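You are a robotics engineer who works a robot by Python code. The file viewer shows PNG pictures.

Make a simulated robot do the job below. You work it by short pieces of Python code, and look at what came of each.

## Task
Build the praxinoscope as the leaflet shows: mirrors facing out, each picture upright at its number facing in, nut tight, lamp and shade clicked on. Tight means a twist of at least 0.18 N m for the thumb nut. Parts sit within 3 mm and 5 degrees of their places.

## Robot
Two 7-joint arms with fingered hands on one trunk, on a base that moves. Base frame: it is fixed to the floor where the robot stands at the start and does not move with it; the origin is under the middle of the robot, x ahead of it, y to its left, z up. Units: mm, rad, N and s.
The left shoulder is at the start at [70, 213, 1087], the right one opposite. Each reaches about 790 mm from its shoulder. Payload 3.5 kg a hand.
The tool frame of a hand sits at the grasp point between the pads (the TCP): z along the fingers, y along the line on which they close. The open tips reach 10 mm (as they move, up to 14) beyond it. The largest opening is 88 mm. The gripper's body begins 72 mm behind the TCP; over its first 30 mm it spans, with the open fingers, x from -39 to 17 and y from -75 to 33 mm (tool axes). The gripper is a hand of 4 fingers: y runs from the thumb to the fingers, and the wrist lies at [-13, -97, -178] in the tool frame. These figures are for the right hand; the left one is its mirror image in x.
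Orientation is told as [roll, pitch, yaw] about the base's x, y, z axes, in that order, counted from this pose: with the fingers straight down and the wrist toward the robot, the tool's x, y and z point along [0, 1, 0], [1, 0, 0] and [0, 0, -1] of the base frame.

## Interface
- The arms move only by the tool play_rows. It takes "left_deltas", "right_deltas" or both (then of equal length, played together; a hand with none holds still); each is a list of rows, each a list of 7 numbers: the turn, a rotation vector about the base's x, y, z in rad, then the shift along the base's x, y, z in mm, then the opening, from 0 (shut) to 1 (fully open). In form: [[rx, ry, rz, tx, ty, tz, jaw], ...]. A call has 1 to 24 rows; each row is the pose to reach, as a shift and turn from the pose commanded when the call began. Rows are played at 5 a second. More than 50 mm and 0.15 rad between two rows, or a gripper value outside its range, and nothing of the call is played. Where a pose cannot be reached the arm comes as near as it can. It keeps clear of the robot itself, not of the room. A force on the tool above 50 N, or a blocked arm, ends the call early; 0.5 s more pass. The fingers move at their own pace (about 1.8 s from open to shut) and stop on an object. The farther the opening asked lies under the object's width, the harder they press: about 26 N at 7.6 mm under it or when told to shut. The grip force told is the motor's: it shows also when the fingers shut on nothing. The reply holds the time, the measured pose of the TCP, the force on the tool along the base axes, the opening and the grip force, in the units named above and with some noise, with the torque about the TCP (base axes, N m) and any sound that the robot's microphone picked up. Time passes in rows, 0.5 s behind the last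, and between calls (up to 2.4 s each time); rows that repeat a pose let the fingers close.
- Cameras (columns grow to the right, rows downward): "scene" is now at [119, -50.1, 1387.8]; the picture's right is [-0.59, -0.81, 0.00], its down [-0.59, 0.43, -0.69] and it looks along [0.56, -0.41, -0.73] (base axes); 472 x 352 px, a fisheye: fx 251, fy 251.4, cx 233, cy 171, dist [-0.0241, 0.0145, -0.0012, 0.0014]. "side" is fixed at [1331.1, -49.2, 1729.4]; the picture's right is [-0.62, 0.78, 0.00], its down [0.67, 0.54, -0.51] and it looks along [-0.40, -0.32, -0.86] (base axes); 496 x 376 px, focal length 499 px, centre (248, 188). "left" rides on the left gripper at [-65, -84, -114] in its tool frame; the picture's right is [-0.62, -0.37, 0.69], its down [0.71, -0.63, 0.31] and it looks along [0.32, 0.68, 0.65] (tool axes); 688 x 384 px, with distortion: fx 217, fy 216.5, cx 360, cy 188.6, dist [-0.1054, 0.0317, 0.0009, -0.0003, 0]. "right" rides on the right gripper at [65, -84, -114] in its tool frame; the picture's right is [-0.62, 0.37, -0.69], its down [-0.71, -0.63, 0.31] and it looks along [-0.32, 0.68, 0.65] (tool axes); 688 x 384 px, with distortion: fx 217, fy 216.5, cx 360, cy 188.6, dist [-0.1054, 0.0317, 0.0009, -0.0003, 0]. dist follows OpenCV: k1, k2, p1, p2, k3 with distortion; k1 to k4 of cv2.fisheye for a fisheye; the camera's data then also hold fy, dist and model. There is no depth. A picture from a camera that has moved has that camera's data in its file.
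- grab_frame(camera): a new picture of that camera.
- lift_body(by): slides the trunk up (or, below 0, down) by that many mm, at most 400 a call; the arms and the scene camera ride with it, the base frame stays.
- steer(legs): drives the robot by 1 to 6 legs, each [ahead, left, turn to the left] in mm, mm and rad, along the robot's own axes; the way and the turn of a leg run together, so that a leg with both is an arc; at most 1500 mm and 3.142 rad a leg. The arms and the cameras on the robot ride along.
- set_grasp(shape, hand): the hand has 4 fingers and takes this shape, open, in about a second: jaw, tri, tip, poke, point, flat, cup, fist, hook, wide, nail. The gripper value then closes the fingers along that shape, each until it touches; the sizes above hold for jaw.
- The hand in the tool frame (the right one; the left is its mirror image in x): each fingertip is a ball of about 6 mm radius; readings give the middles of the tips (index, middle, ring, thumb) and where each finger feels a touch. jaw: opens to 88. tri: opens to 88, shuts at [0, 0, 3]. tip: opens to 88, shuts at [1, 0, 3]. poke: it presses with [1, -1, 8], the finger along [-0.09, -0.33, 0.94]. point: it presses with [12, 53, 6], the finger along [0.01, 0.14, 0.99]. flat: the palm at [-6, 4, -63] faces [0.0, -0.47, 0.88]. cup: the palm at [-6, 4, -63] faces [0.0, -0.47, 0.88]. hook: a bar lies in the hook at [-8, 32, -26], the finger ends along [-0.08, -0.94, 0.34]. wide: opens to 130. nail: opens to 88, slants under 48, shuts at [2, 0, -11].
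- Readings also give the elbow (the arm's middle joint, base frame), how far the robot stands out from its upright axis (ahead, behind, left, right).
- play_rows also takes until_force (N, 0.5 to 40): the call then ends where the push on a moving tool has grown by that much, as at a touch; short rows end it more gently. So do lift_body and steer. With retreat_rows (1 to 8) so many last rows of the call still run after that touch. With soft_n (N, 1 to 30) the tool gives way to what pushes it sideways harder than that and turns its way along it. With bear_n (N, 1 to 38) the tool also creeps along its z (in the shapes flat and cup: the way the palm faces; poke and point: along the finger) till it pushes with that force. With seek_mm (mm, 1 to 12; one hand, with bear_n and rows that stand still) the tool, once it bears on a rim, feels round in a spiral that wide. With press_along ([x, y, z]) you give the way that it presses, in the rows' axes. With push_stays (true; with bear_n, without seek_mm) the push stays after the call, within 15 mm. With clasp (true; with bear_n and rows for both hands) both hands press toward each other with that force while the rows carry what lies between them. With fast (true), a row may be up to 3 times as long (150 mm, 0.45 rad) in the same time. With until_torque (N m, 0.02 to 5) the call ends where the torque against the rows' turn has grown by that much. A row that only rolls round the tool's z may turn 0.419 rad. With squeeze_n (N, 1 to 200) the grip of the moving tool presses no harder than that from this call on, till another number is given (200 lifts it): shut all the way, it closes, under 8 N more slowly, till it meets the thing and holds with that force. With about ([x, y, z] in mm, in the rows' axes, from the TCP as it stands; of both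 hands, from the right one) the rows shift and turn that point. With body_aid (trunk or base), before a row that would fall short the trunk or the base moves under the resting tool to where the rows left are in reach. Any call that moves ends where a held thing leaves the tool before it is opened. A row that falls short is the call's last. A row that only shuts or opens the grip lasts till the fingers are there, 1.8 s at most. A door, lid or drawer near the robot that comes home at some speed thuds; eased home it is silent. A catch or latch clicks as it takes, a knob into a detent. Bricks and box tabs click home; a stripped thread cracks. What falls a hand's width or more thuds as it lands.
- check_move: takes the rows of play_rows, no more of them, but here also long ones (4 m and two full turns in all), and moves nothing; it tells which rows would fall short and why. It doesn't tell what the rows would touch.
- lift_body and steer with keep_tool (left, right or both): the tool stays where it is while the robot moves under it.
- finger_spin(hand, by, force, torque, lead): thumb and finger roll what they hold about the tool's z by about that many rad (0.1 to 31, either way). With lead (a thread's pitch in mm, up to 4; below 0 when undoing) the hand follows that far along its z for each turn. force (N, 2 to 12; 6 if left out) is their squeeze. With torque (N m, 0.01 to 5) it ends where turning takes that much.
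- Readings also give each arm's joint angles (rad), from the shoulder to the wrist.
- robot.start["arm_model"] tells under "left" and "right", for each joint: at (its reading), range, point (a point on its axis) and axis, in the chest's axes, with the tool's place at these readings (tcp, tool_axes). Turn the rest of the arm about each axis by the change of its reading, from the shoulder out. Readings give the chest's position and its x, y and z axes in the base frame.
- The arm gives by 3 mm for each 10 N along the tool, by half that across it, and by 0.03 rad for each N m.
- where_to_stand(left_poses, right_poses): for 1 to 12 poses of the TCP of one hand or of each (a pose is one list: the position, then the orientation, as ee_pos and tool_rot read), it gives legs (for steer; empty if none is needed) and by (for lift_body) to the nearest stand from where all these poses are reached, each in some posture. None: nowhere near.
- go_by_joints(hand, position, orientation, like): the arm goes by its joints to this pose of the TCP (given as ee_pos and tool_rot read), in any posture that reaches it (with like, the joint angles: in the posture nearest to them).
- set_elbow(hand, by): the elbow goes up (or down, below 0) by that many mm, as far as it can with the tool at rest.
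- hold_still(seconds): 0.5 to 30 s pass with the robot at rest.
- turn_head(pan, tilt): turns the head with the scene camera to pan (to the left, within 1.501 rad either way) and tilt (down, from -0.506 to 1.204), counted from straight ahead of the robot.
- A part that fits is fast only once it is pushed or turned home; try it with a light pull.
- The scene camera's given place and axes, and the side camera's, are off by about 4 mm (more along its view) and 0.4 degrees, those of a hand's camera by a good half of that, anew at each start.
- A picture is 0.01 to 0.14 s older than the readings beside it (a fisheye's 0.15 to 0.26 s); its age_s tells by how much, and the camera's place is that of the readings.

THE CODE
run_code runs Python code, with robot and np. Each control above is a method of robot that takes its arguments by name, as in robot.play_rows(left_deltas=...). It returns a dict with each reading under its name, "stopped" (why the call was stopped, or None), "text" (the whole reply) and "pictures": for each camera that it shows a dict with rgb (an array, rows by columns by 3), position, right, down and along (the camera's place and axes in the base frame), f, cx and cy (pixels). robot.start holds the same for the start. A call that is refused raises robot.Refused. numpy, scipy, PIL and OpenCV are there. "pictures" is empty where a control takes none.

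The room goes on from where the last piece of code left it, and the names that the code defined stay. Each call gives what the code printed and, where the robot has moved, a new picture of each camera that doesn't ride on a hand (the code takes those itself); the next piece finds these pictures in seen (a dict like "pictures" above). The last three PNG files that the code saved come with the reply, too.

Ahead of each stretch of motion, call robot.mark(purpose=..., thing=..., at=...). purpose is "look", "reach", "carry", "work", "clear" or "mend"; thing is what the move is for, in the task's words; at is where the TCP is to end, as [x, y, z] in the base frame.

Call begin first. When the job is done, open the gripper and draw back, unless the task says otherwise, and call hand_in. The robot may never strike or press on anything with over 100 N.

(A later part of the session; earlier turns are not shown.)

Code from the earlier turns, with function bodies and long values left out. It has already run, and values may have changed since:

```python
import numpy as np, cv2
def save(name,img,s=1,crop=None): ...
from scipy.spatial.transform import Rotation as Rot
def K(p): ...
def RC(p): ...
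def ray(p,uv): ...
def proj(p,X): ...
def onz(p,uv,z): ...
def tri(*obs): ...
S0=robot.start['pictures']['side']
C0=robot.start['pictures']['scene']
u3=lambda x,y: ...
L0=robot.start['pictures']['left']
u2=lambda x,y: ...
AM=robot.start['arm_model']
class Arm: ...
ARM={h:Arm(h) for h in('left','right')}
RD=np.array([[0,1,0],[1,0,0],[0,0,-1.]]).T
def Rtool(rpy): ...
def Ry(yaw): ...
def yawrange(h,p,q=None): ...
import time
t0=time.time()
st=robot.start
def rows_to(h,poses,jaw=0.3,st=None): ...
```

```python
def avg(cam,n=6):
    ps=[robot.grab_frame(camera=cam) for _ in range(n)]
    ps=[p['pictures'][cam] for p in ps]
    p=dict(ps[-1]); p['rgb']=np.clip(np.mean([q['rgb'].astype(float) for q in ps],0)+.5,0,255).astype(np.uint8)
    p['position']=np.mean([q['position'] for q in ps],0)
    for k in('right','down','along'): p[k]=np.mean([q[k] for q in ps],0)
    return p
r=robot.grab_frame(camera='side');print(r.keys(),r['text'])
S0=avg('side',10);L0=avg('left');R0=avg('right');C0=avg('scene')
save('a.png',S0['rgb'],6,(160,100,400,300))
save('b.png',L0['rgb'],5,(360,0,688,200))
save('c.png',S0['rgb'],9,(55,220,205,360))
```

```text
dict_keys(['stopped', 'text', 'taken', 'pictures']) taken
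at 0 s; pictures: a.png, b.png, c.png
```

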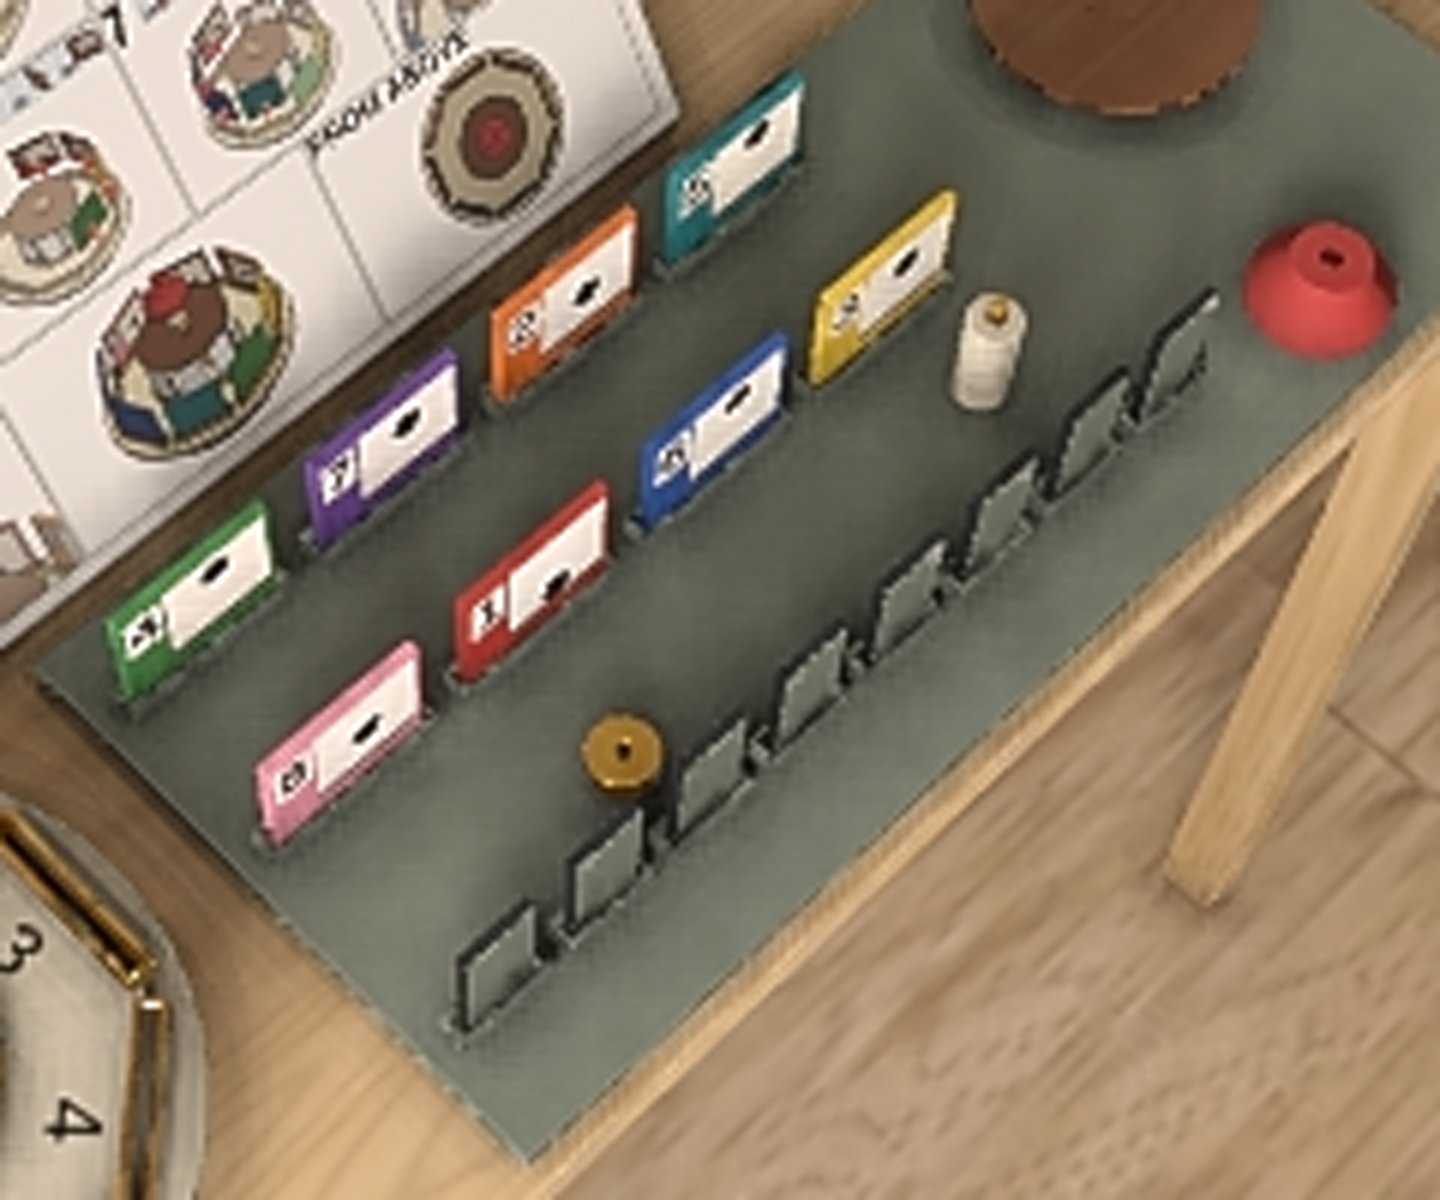

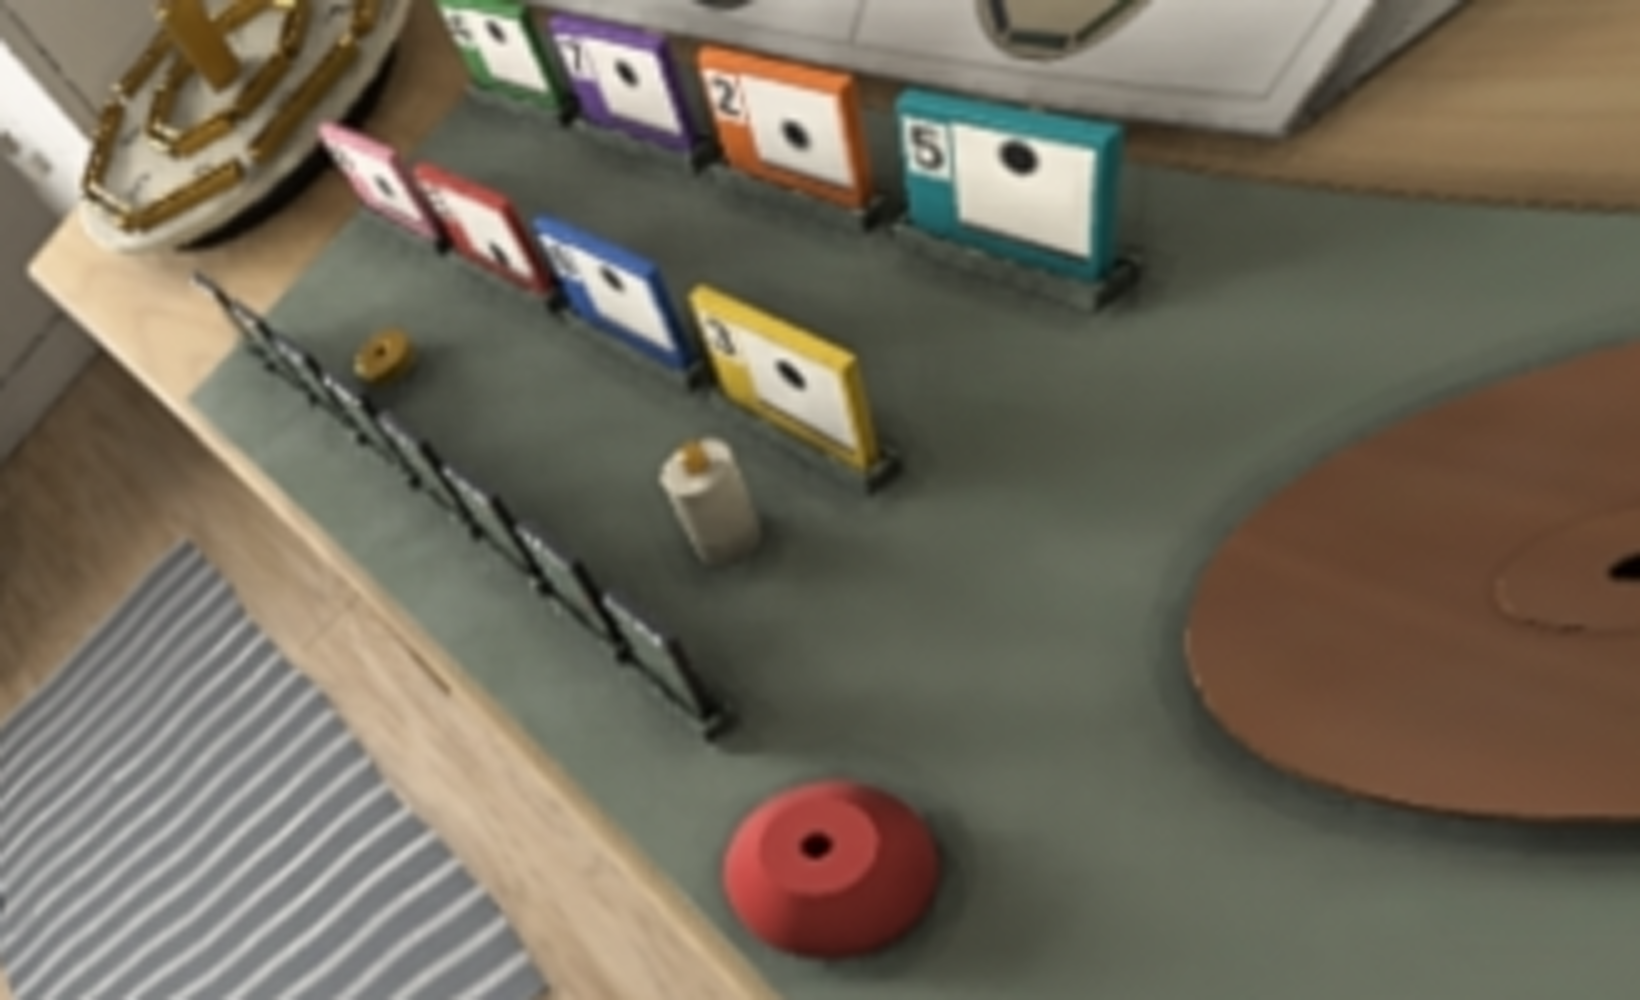

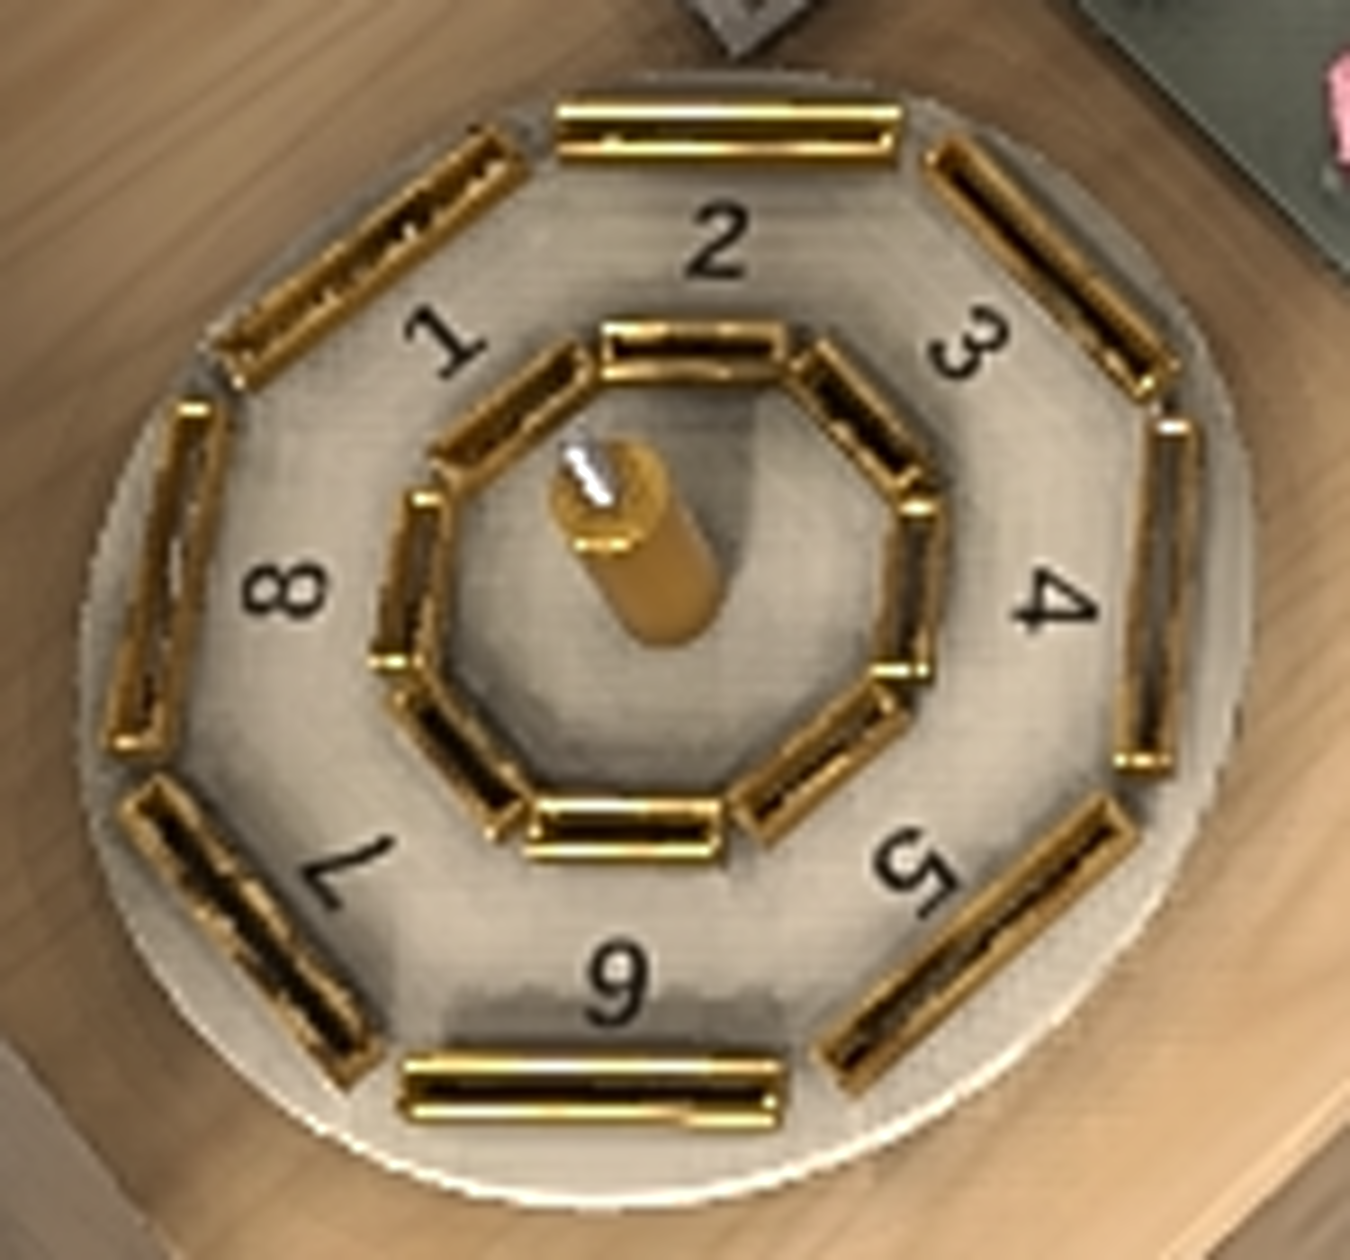

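```python
def U(s,x0=0,y0=0): return lambda x,y:((x+.5)/s-.5+x0,(y+.5)/s-.5+y0)
ua=U(6,160,100);ub=U(5,360,0);uc=U(9,55,220)
O=np.array([459,-166.]);th=np.radians(-7.0);uu=np.array([np.cos(th),np.sin(th)]);nn=np.array([-np.sin(th),np.cos(th)])
def stz(X): X=np.array(X);return np.stack([(X[...,:2]-O)@uu,(X[...,:2]-O)@nn,X[...,2]],-1)
def xyz(s,t,z): return np.r_[O+s*uu+t*nn,z]
for n,a,b in [('5 TR',(803,75),(1118,125)),('5 TL',(664,160),(903,95)),('2 TR',(634,208),(850,73)),('2 TL',(492,305),(703,50)),('7TR',(453,352),(665,33)),('7TL',(305,452),(553,18)),('3TR',(953,192),(853,353)),('3TL',(817,293),(697,290)),('6TR',(784,335),(650,262)),('6TL',(640,440),(540,220)),('1TR',(603,483),(507,197)),('1TL',(455,595),(420,166)),('8TR',(414,645),(390,150)),('8TL',(256,762),(324,127)),('lamp',(997,305),(692,447)),('shade',(1331,258),(816,845)),('nut',(624,751),(381,352)),('m8 TR',(1214,293),(665,645)),('m1 TL',(460,955),(195,277)),('mat',(528,1163),(190,397))]:
    X,e=tri((S0,ua(*a)),(L0,ub(*b)));print(n,X,stz(X),e)
save('a.png',R0['rgb'],6,(220,30,430,190))
save('b.png',C0['rgb'],8,(130,60,280,220))
```

```text
5 TR [ 695.78 -423.14  832.02] [ 266.36 -226.36  832.02] [array([0.3, 0.5]), array([ 1.1, -1.2])]
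5 TL [ 763.76 -435.11  832.21] [ 335.29 -229.96  832.21] [array([1.3, 2.2]), array([ 3.3, -4.4])]
2 TR [ 786.43 -434.88  833.11] [ 357.76 -226.97  833.11] [array([0.2, 0.4]), array([ 0.5, -0.8])]
2 TL [ 854.45 -445.37  832.57] [ 426.55 -229.1   832.57] [array([1. , 1.7]), array([ 1.6, -2.7])]
7TR [ 877.53 -447.14  832.6 ] [ 449.67 -228.03  832.6 ] [array([0.2, 0.3]), array([ 0.2, -0.4])]
7TL [ 944.9  -456.48  833.41] [ 517.67 -229.1   833.41] [array([1.2, 1.8]), array([ 1.3, -2.5])]
3TR [ 705.81 -346.71  832.16] [ 266.99 -149.29  832.16] [array([0.4, 0.5]), array([ 0.7, -0.9])]
3TL [ 774.66 -357.12  830.49] [ 336.6  -151.23  830.49] [array([1.1, 1.5]), array([ 1.6, -2.3])]
6TR [ 797.86 -357.47  833.6 ] [ 359.66 -148.74  833.6 ] [array([0.4, 0.5]), array([ 0.5, -0.7])]
6TL [ 865.31 -368.7   830.59] [ 427.98 -151.67  830.59] [array([1.2, 1.6]), array([ 1.3, -2.1])]
1TR [ 887.71 -370.2   832.96] [ 450.4  -150.43  832.96] [array([0.4, 0.5]), array([ 0.4, -0.6])]
1TL [ 955.07 -380.06  831.53] [ 518.46 -152.01  831.53] [array([1.1, 1.5]), array([ 0.9, -1.7])]
8TR [ 978.86 -380.55  833.64] [ 542.13 -149.6   833.64] [array([0.4, 0.5]), array([ 0.3, -0.5])]
8TL [1045.58 -391.25  831.64] [ 609.65 -152.08  831.64] [array([1.2, 1.5]), array([ 0.7, -1.6])]
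lamp [ 732.98 -306.49  824.29] [ 289.06 -106.05  824.29] [array([0.7, 0.8]), array([ 0.9, -1.2])]
shade [ 615.34 -226.46  794.96] [162.54 -40.95 794.96] [array([1.1, 0.8]), array([ 1.5, -1.6])]
nut [ 946.11 -312.79  784.47] [501.36 -86.33 784.47] [array([0.8, 0.9]), array([ 0.6, -1. ])]
m8 TR [ 682.58 -244.82  829.78] [231.52 -50.98 829.78] [array([1.1, 1. ]), array([ 1.4, -1.8])]
m1 TL [1055.75 -295.25  831.12] [608.05 -55.56 831.12] [array([1.3, 1.3]), array([ 0.6, -1.2])]
mat [1079.13 -251.09  768.79] [625.88  -8.88 768.79] [array([0.3, 0.2]), array([ 0.1, -0.2])]
at 0 s; pictures: a.png, b.png
```

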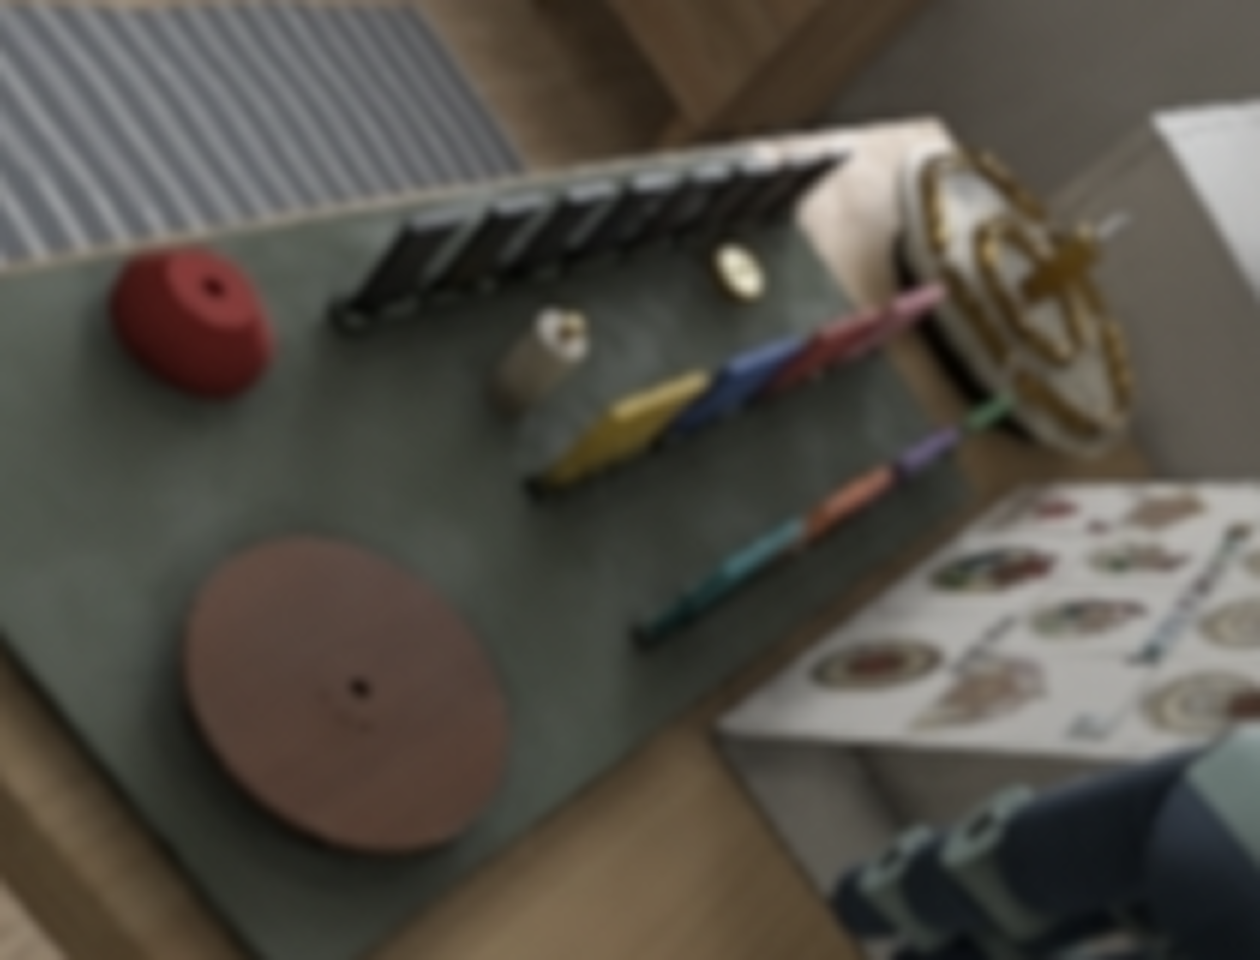

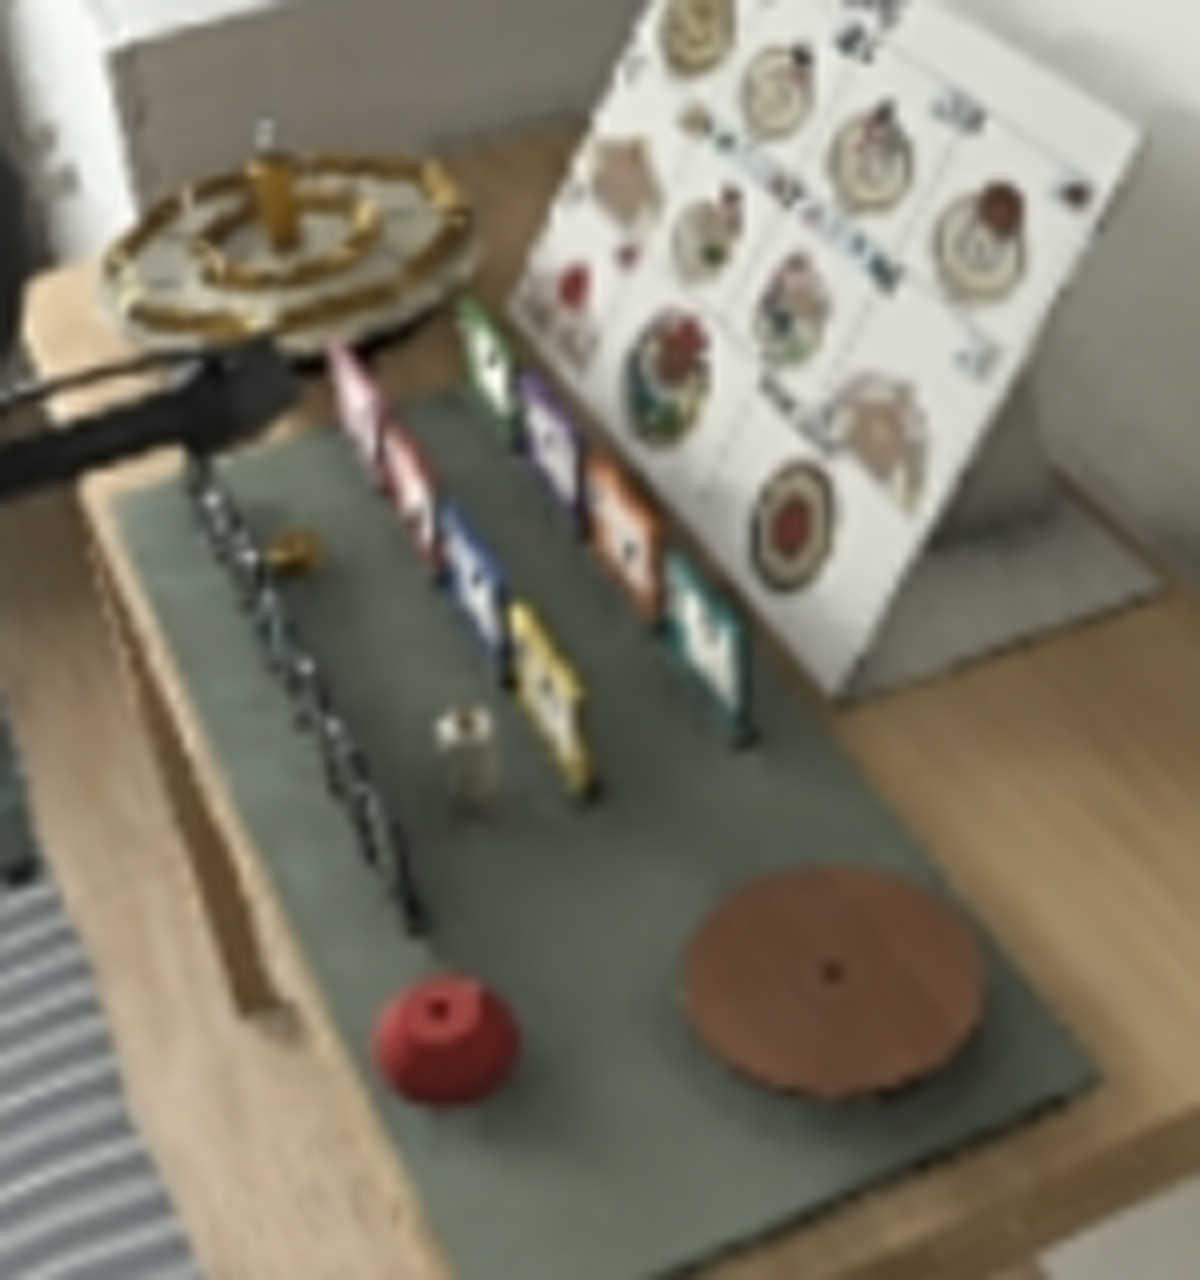

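```python
def chk(h,poses,st):
    r=robot.check_move(**{h+'_deltas':rows_to(h,poses,st=st)})
    return r['text'].split('\n')[0]
r=robot.check_move(left_deltas=[[0,0,0,0,0,0,1]]);print(r.keys())
t0=time.time()
for z in (900,820,740):
  print('z',z)
  for x in (360,400,440,480,520,560,600):
    poses=[([x,y,z],Ry(0)) for y in range(200,-341,-30)]
    t=chk('left',poses,st)
    if 'short' in t:
        k=int(t.split('row ')[1].split(',')[0].split(' ')[0]); print(x,'fails at y',poses[k-1][0][1],t.split('(')[1][:70])
    else: print(x,'ok')
print(time.time()-t0)
```

```text
dict_keys(['stopped', 'text', 'every row is in reach', 'left fingertips at the last pose, as now bent (base frame)', 'pictures'])
z 900
360 fails at y 200 row 1: joint 4 at its end 
400 fails at y 200 row 1: joint 4 at its end 
440 fails at y -160 row 13: the arm would meet the robot's body; short by 20.0 mm and 0.0 
480 fails at y -160 row 13: the arm would meet the robot's body; short by 20.0 mm and 0.0 
520 fails at y -160 row 13: the arm would meet the robot's body; short by 20.0 mm and 0.0 
560 fails at y -160 row 13: joint 2 at its end 
600 fails at y -130 row 12: joint 2 at its end 
z 820
360 fails at y 200 row 1: joint 4 at its end 
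400 fails at y -130 row 12: the arm would meet the robot's body; short by 10.0 mm and 0.0 
440 fails at y -160 row 13: the arm would meet the robot's body; short by 17.0 mm and 0.0 
480 fails at y -190 row 14: joint 2, 5 at its end 
520 fails at y -190 row 14: the arm would meet the robot's body; short by 19.0 mm and 0.0 
560 fails at y -190 row 14: the arm would meet the robot's body; short by 24.0 mm and 0.0 
600 fails at y -160 row 13: the arm would meet the robot's body; short by 9.0 mm and 0.0 r
z 740
360 fails at y -130 row 12: joint 2, 5 at its end 
400 fails at y -160 row 13: joint 2, 5 at its end 
440 fails at y -190 row 14: the arm would meet the robot's body; short by 25.0 mm and 0.0 
480 fails at y -190 row 14: the arm would meet the robot's body; short by 20.0 mm and 0.0 
520 fails at y -190 row 14: the arm would meet the robot's body; short by 25.0 mm and 0.0 
560 fails at y -160 row 13: the arm would meet the robot's body; short by 9.0 mm and 0.0 r
600 fails at y -130 row 12: the arm would meet the robot's body; short by 4.0 mm and 0.0 r
12.06329607963562
at 0 s; pictures: scene, side
```

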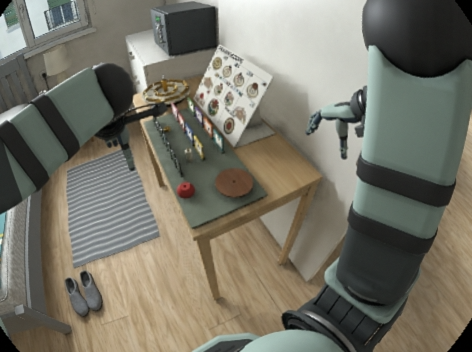

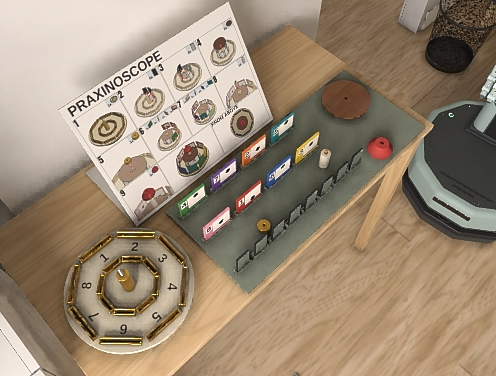

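```python
ur=U(6,220,30);us=U(8,130,60)
print(tri((S0,uc(573,443)),(C0,us(265,125)),(R0,ur(1122,218))))
print(tri((S0,uc(610,497)),(C0,us(270,165)),(R0,ur(1087,245))))
print(tri((S0,uc(665,590)),(C0,us(285,240)),(L0,ub(222,75))))
outer={1:(370,258),2:(728,130),3:(1050,268),4:(1157,595),5:(977,945),6:(592,1087),7:(252,935),8:(165,575)}
inner={1:(513,412),2:(693,347),3:(860,418),4:(912,590),5:(822,760),6:(622,826),7:(455,757),8:(412,580)}
for z in(815,825,835):
    Xo=onz(S0,[uc(*outer[k]) for k in range(1,9)],z);Xi=onz(S0,[uc(*inner[k]) for k in range(1,9)],z)
    c=Xo.mean(0);print(z,c,stz(c),Xi.mean(0),np.linalg.norm(Xo-c,axis=1),np.linalg.norm(Xi-c,axis=1),np.degrees(np.arctan2(*(Xo-c)[:,1::-1].T)))
```

```text
(array([1219.21, -426.91,  894.05]), [array([2.6, 1.6]), array([-0.3, -0.4]), array([0.8, 1.2])])
(array([1218.98, -426.33,  865.18]), [array([2.3, 1.5]), array([-0.2, -0.2]), array([0.9, 0.9])])
(array([1220.25, -428.92,  810.14]), [array([0.9, 1.1]), array([-0.2, -0.2]), array([ 0.8, -0.7])])
815 [1219.95 -430.79  815.  ] [ 787.54 -170.08  815.  ] [1219.7  -431.48  815.  ] [105.46 106.41 105.59 104.91 105.62 104.62 105.24 106.07] [54.06 54.26 53.6  52.9  53.31 51.69 53.64 53.44] [ -96.93 -142.21  172.32  127.52   82.49   37.84   -6.56  -52.63]
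825 [1221.16 -426.61  825.  ] [ 788.24 -165.79  825.  ] [1220.92 -427.3   825.  ] [104.3  105.25 104.44 103.77 104.47 103.47 104.09 104.91] [53.47 53.67 53.01 52.32 52.72 51.13 53.05 52.85] [ -96.93 -142.21  172.32  127.52   82.49   37.84   -6.56  -52.63]
835 [1222.38 -422.44  835.  ] [ 788.94 -161.5   835.  ] [1222.14 -423.12  835.  ] [103.15 104.08 103.28 102.62 103.31 102.33 102.94 103.75] [52.88 53.08 52.43 51.74 52.14 50.56 52.46 52.27] [ -96.93 -142.21  172.32  127.52   82.49   37.84   -6.56  -52.63]
at 0 s; pictures: none, as the robot has not moved
```

```python
def rel(stand,s,t,z,yaw):
    s0,t0,h,dz=stand; h=np.radians(h)
    a=t0-t;l=s-s0
    return ([a*np.cos(h)+l*np.sin(h),-a*np.sin(h)+l*np.cos(h),z-dz],Ry(np.radians(yaw)-h))
DC=(788,-170)
def slot_st(k,r):
    a=np.radians(45*(k-1)); return DC[0]-r*np.sin(a),DC[1]-r*np.cos(a)
PICS={4:(576,-228),7:(484,-228),2:(392,-228),5:(301,-228),8:(576,-150),1:(484,-150),6:(392,-150),3:(301,-150)}
MS=[591-49*i for i in range(8)]
def seq(stand,pick,y0,slot,y1):
    P=[rel(stand,500,-170,880,0)]
    if abs(y0)>100: P+=[rel(stand,*pick,880,y0/3),rel(stand,*pick,880,y0*2/3)]
    P+=[rel(stand,*pick,850,y0),rel(stand,*pick,820,y0),rel(stand,*pick,870,y0)]
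    for f in(.25,.5,.75,1):
        g=min(1,f*1.3)
        P.append(rel(stand,pick[0]+(slot[0]-pick[0])*g,pick[1]+(slot[1]-pick[1])*g,935,y0+(y1-y0)*f))
    P.append(rel(stand,*slot,862,y1))
    return P
def short(t): 
    return 'ok' if 'short' not in t else t.split('short: ')[1].split(';')[0][:75]
def test(stand):
    print('STAND',stand)
    for k in range(1,9):
        y1=-45*(k-1); y1=y1+360 if y1<-180 else y1
        print(' pic',k,short(chk('left',seq(stand,PICS[k],0,slot_st(k,105),y1),st)))
    for k,i,y0,y1 in[(5,7,0,0),(4,6,0,45),(6,5,0,-45),(3,4,0,90),(7,3,0,-90),(2,2,0,135),(8,1,0,-135),(1,0,0,-180),(1,0,-180,0),(8,1,-180,45-360),(8,1,180,45)]:
        print(' mir',k,i,y0,y1,short(chk('left',seq(stand,(MS[i],-52),y0,slot_st(k,53),y1),st)))
test((410,350,0,30))
test((430,330,0,60))
```

```text
STAND (410, 350, 0, 30)
 pic 1 ok
 pic 2 ok
 pic 3 ok
 pic 4 ok
 pic 5 ok
 pic 6 ok
 pic 7 ok
 pic 8 ok
 mir 5 7 0 0 row 2, 3, 4 (row 2: the arm would meet the robot's body
 mir 4 6 0 45 ok
 mir 6 5 0 -45 ok
 mir 3 4 0 90 ok
 mir 7 3 0 -90 ok
 mir 2 2 0 135 ok
 mir 8 1 0 -135 row 8, 9 (row 8: the arm is stretched
 mir 1 0 0 -180 row 7, 8, 9 (row 7: joint 6 at its end (1 is at the shoulder)
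 mir 1 0 -180 0 ok
 mir 8 1 -180 -315 ok
 mir 8 1 180 45 ok
STAND (430, 330, 0, 60)
 pic 1 ok
 pic 2 ok
 pic 3 ok
 pic 4 ok
 pic 5 ok
 pic 6 ok
 pic 7 ok
 pic 8 ok
 mir 5 7 0 0 row 2, 3, 4, 5 (row 2: joint 2, 5 at its end (1 is at the shoulder)
 mir 4 6 0 45 row 2, 3, 4 (row 2: joint 2, 5 at its end (1 is at the shoulder)
 mir 6 5 0 -45 ok
 mir 3 4 0 90 ok
 mir 7 3 0 -90 ok
 mir 2 2 0 135 ok
 mir 8 1 0 -135 row 8, 9 (row 8: the arm is stretched
 mir 1 0 0 -180 row 8, 9 (row 8: joint 6 at its end (1 is at the shoulder)
 mir 1 0 -180 0 ok
 mir 8 1 -180 -315 ok
 mir 8 1 180 45 ok
at 0 s; pictures: scene, side
```

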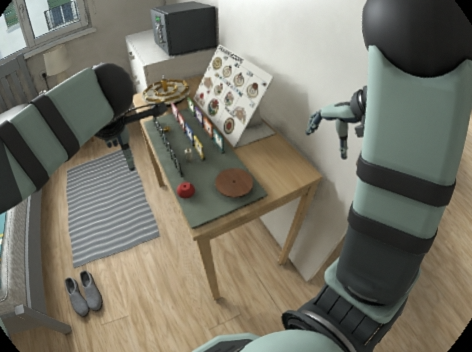

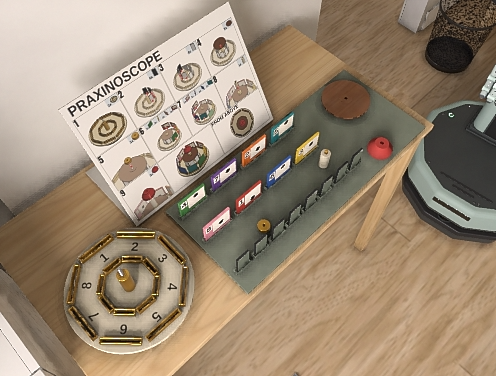

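```python
def seq2(stand,pick,zp,y0,y1,zt):
    P=[rel(stand,500,-170,900,0),rel(stand,*pick,880,y0),rel(stand,*pick,zp,y0),rel(stand,*pick,880,y0)]
    for f in(.25,.5,.75,1):
        P.append(rel(stand,pick[0]+(DC[0]-pick[0])*f,pick[1]+(DC[1]-pick[1])*f,zt+50,y0+(y1-y0)*f))
    P.append(rel(stand,*DC,zt,y1));return P
def test(stand):
    out=[]
    for k in range(1,9):
        y1=-45*(k-1); y1=y1+360 if y1<-180 else y1
        out.append((f'pic{k}',short(chk('left',seq(stand,PICS[k],0,slot_st(k,105),y1),st))))
    for k,i,y0,y1 in[(5,7,0,0),(4,6,0,45),(6,5,0,-45),(3,4,0,90),(7,3,0,-90),(7,3,-180,-270),(7,3,180,90),(2,2,0,135),(2,2,-180,-45),(8,1,180,45),(8,1,-180,45),(1,0,-180,0)]:
        out.append((f'mir{k},{i},{y0},{y1}',short(chk('left',seq(stand,(MS[i],-52),y0,slot_st(k,53),y1),st))))
    for n,pk,zp,y0,zt in[('lid',(111,-190),778,-90,875),('lid',(111,-190),778,-60,875),('nut',(501,-86),778,0,890),('lamp',(289,-106),800,0,915),('shade',(162,-41),780,-70,940)]:
        out.append((n+str(y0),short(chk('left',seq2(stand,pk,zp,y0,0,zt),st))))
    print('STAND',stand)
    for o in out:
        if o[1]!='ok':print('   ',*o)
for sd in[(350,320,0,40),(380,325,-5,40),(400,330,-10,40),(430,330,-15,40),(360,320,-8,70)]:test(sd)
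```

```text
STAND (350, 320, 0, 40)
    mir7,3,0,-90 row 5 (row 5: joint 4 at its end (1 is at the shoulder)
    mir7,3,-180,-270 row 7 (row 7: joint 4 at its end (1 is at the shoulder)
    mir7,3,180,90 row 7 (row 7: joint 4 at its end (1 is at the shoulder)
    mir2,2,0,135 row 2, 4, 5 (row 2: joint 4 at its end (1 is at the shoulder)
    mir8,1,180,45 row 4 (row 4: joint 4 at its end (1 is at the shoulder)
    lid-90 row 2, 3, 4 (row 2: joint 2 at its end (1 is at the shoulder)
    lid-60 row 3 (row 3: the arm would meet the robot's body
STAND (380, 325, -5, 40)
    mir5,7,0,0 row 6, 7 (row 6: joint 4 at its end (1 is at the shoulder)
    mir6,5,0,-45 row 5, 6 (row 5: joint 4 at its end (1 is at the shoulder)
    mir7,3,0,-90 row 5, 6, 7 (row 5: joint 4 at its end (1 is at the shoulder)
    mir7,3,-180,-270 row 7 (row 7: joint 4 at its end (1 is at the shoulder)
    mir7,3,180,90 row 7 (row 7: joint 4 at its end (1 is at the shoulder)
    mir2,2,0,135 row 2, 4, 5 (row 2: joint 4 at its end (1 is at the shoulder)
    mir8,1,180,45 row 4, 7 (row 4: joint 4 at its end (1 is at the shoulder)
    lid-90 row 2, 3, 4 (row 2: joint 2 at its end (1 is at the shoulder)
    lid-60 row 3 (row 3: joint 2 at its end (1 is at the shoulder)
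STAND (400, 330, -10, 40)
    mir5,7,0,0 row 6, 7, 8, 9 (row 6: joint 4 at its end (1 is at the shoulder)
    mir4,6,0,45 row 6 (row 6: joint 4, 5 at its end (1 is at the shoulder)
    mir6,5,0,-45 row 5, 6, 7, 8, 9 (row 5: joint 4 at its end (1 is at the shoulder)
    mir7,3,0,-90 row 5, 6, 7, 8, 9 (row 5: joint 4 at its end (1 is at the shoulder)
    mir7,3,-180,-270 row 7 (row 7: joint 4 at its end (1 is at the shoulder)
    mir7,3,180,90 row 4, 7 (row 4: joint 4 at its end (1 is at the shoulder)
    mir2,2,0,135 row 2, 4, 5 (row 2: joint 4 at its end (1 is at the shoulder)
    mir8,1,180,45 row 4, 7 (row 4: joint 4 at its end (1 is at the shoulder)
    lid-90 row 3, 4 (row 3: joint 2 at its end (1 is at the shoulder)
    nut0 row 5, 6 (row 5: joint 4 at its end (1 is at the shoulder)
STAND (430, 330, -15, 40)
    mir5,7,0,0 row 6, 7, 8, 9 (row 6: joint 4 at its end (1 is at the shoulder)
    mir4,6,0,45 row 6, 7, 8 (row 6: joint 4 at its end (1 is at the shoulder)
    mir6,5,0,-45 row 5, 6, 7, 8, 9 (row 5: joint 4 at its end (1 is at the shoulder)
    mir7,3,0,-90 row 5, 6, 7, 8, 9 (row 5: joint 4 at its end (1 is at the shoulder)
    mir7,3,-180,-270 row 7 (row 7: joint 4 at its end (1 is at the shoulder)
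    mir7,3,180,90 row 4, 7 (row 4: joint 4 at its end (1 is at the shoulder)
    mir2,2,0,135 row 2, 3, 4, 5 (row 2: joint 4 at its end (1 is at the shoulder)
    mir2,2,-180,-45 row 2 (row 2: joint 4 at its end (1 is at the shoulder)
    mir8,1,180,45 row 4, 7 (row 4: joint 4 at its end (1 is at the shoulder)
    mir8,1,-180,45 row 2 (row 2: joint 4 at its end (1 is at the shoulder)
    lid-90 row 3, 4 (row 3: joint 2 at its end (1 is at the shoulder)
    nut0 row 2, 4, 5, 6, 7, 8 (row 2: joint 4 at its end (1 is at the shoulder)
    lamp0 row 8, 9 (row 8: joint 1, 5 at its end (1 is at the shoulder)
    shade-70 row 8, 9 (row 8: joint 1, 5 at its end (1 is at the shoulder)
STAND (360, 320, -8, 70)
    mir5,7,0,0 row 6, 7, 8, 9 (row 6: joint 4 at its end (1 is at the shoulder)
    mir4,6,0,45 row 6, 7 (row 6: joint 4 at its end (1 is at the shoulder)
    mir6,5,0,-45 row 5, 6, 7, 8, 9 (row 5: joint 4 at its end (1 is at the shoulder)
    mir3,4,0,90 row 5 (row 5: joint 4 at its end (1 is at the shoulder)
    mir7,3,0,-90 row 4, 5, 6, 7 (row 4: joint 4 at its end (1 is at the shoulder)
    mir7,3,-180,-270 row 7 (row 7: joint 4 at its end (1 is at the shoulder)
    mir7,3,180,90 row 4, 7 (row 4: joint 4 at its end (1 is at the shoulder)
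    mir2,2,0,135 row 2, 4, 5, 6 (row 2: joint 4 at its end (1 is at the shoulder)
    mir8,1,180,45 row 4, 7 (row 4: joint 4 at its end (1 is at the shoulder)
    nut0 row 4, 5 (row 4: joint 4 at its end (1 is at the shoulder)
at 0 s; pictures: scene, side
```

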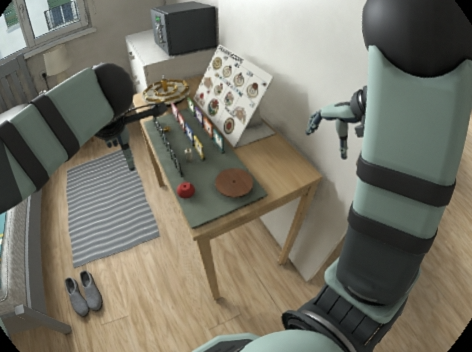

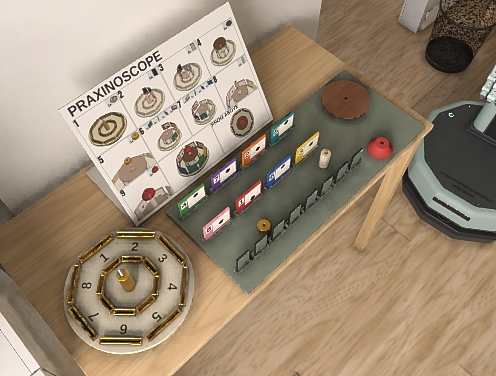

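```python
for uv in [(150,80),(165,102),(195,114),(235,119),(280,112),(316,100)]: print('R',stz(onz(R0,u2(*uv),0)))
for uv in [(265,817),(278,845),(295,870),(306,895),(306,920),(290,933)]: print('C',stz(onz(C0,u3(*uv),0)))
for uv in [(800,517),(822,545),(843,572),(845,595),(830,613)]: print('L',stz(onz(L0,u2(*uv),0)))
print('base outline (right cam)')
for z in (60,120,180):
  print(z,[np.round(np.linalg.norm(onz(R0,u2(*uv),z)[:2]-[4,1])) for uv in[(0,392),(100,433),(127,515),(60,605),(0,655)]],[np.round(np.linalg.norm(onz(S0,u3(*uv),z)[:2]-[4,1])) for uv in[(1207,540),(1212,580),(1275,660),(1390,715),(1487,728)]])
save('a.png',S0['rgb'],6,(380,80,496,260))
```

```text
R [226.81 709.45   0.  ]
R [215.42 666.7    0.  ]
R [238.81 643.55   0.  ]
R [291.17 632.11   0.  ]
R [380.09 645.3    0.  ]
R [473.33 672.4    0.  ]
C [473.57 667.39   0.  ]
C [399.24 651.68   0.  ]
C [331.34 627.07   0.  ]
C [270.53 617.83   0.  ]
C [219.5  633.62   0.  ]
C [204.59 677.04   0.  ]
L [476.66 666.93   0.  ]
L [368.71 637.49   0.  ]
L [274.89 612.49   0.  ]
L [220.4  636.65   0.  ]
L [197.99 702.7    0.  ]
base outline (right cam)
60 [np.float64(263.0), np.float64(267.0), np.float64(259.0), np.float64(251.0), np.float64(252.0)] [np.float64(265.0), np.float64(271.0), np.float64(260.0), np.float64(247.0), np.float64(253.0)]
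120 [np.float64(260.0), np.float64(270.0), np.float64(268.0), np.float64(261.0), np.float64(262.0)] [np.float64(287.0), np.float64(299.0), np.float64(298.0), np.float64(283.0), np.float64(278.0)]
180 [np.float64(258.0), np.float64(274.0), np.float64(278.0), np.float64(272.0), np.float64(272.0)] [np.float64(313.0), np.float64(330.0), np.float64(336.0), np.float64(320.0), np.float64(307.0)]
at 0 s; pictures: a.png
```

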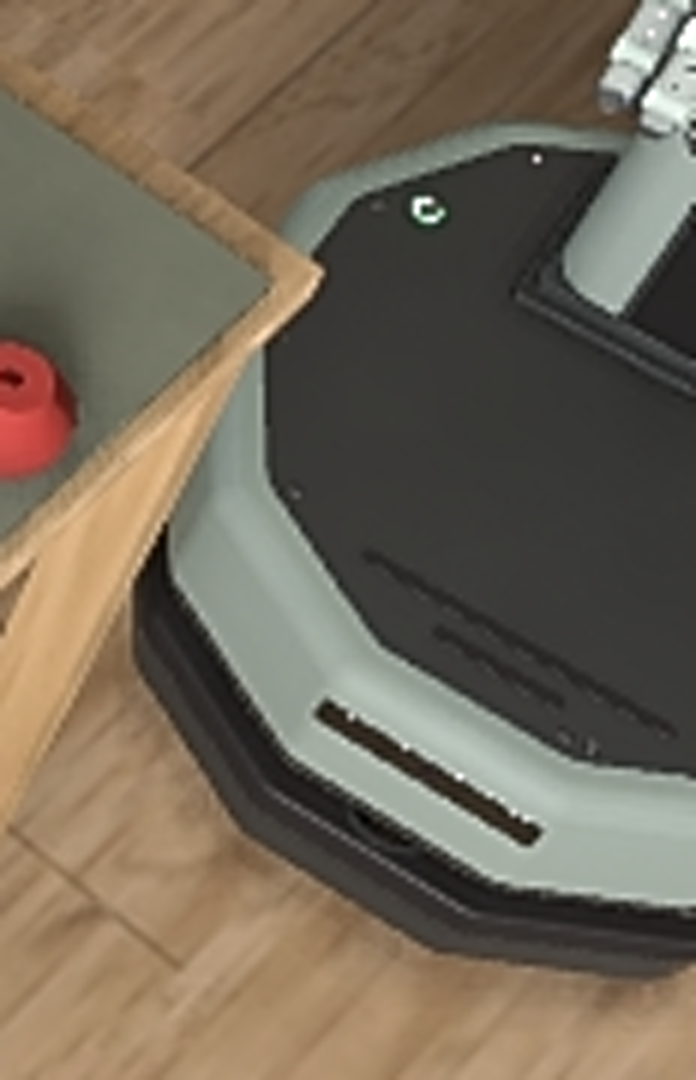

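```python
LAST=dict(robot.start)
def keep(r,show=True):
    global LAST
    LAST=r
    if r.get('stopped'):print('STOPPED:',r['stopped'])
    if show: print(r['text'])
    return r
p1=xyz(-60,303,0)[:2];p2=xyz(405,322,0)[:2];p0=np.array([3.9,.8])
robot.mark(purpose='reach',thing='mirrors',at=list(map(float,xyz(330,-230,1052))))
r=keep(robot.steer(legs=[[*map(float,p1-p0),0]]))
print(stz(np.r_[r['robot x, y, heading'][:2],0]))
```

```text
time_s: 4.8
left_ee_pos: [992.0, 57.3, 1053.2]
left_tool_rot: [0.003, 0.001, 0.0]
left_contact_force: [-0.5, -0.4, -0.5]
left_torque: [-0.01, -0.01, 0.0]
left_grip_width: 87.7
left_grasp_force: 0.0
left_shape: jaw
left_fingertips: [[-5.3, 49.3, 2.5], [8.7, 49.8, 3.1], [22.9, 50.1, 0.5], [-0.5, -49.7, 0.2]]
left_joint angles: [2.236, -0.223, 1.306, 1.009, 1.351, -0.159, -0.323]
left_elbow: [731.7, 260.6, 1255.7]
right_ee_pos: [765.7, -312.0, 1052.0]
right_tool_rot: [0.002, 0.001, 0.0]
right_contact_force: [0.2, 0.0, -0.1]
right_torque: [-0.02, -0.01, 0.01]
right_grip_width: 87.6
right_grasp_force: 0.1
right_shape: jaw
right_fingertips: [[4.6, 48.2, 1.5], [-9.1, 50.0, 3.0], [-22.8, 50.6, -0.5], [-0.2, -49.5, 1.7]]
right_joint angles: [2.834, 0.016, -1.398, 2.108, -1.084, -0.435, -0.607]
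right_elbow: [602.2, -105.5, 1363.9]
trunk travel left (down, up): [-651.0, 189.0]
robot x, y, heading: [436.1, 138.6, -0.003]
stands out: [620.0, 265.0, 275.0, 516.0]
chest position: [441.0, 139.5, 1085.9]
chest axes: [[1.0, -0.0001, -0.0025], [0.0001, 1.0, 0.0015], [0.0025, -0.0015, 1.0]]
head pan, tilt: [-0.63, 0.81]
[-59.85 299.54   0.  ]
at 5 s; pictures: scene, side
```

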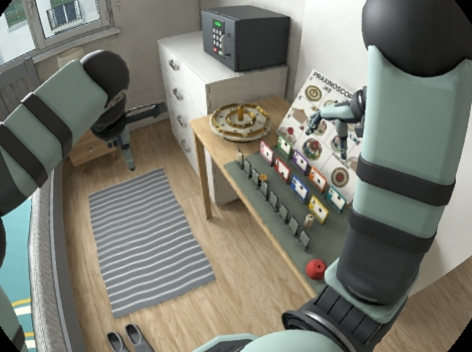

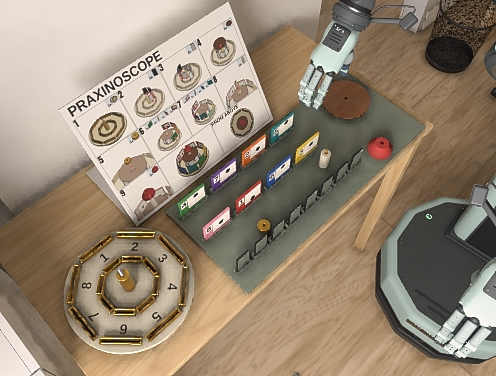

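```python
L1=avg('left');R1=avg('right');C1=avg('scene')
save('a.png',R1['rgb'],2.3);save('b.png',L1['rgb'],2.3)
```

```text
at 5 s; pictures: a.png, b.png
```

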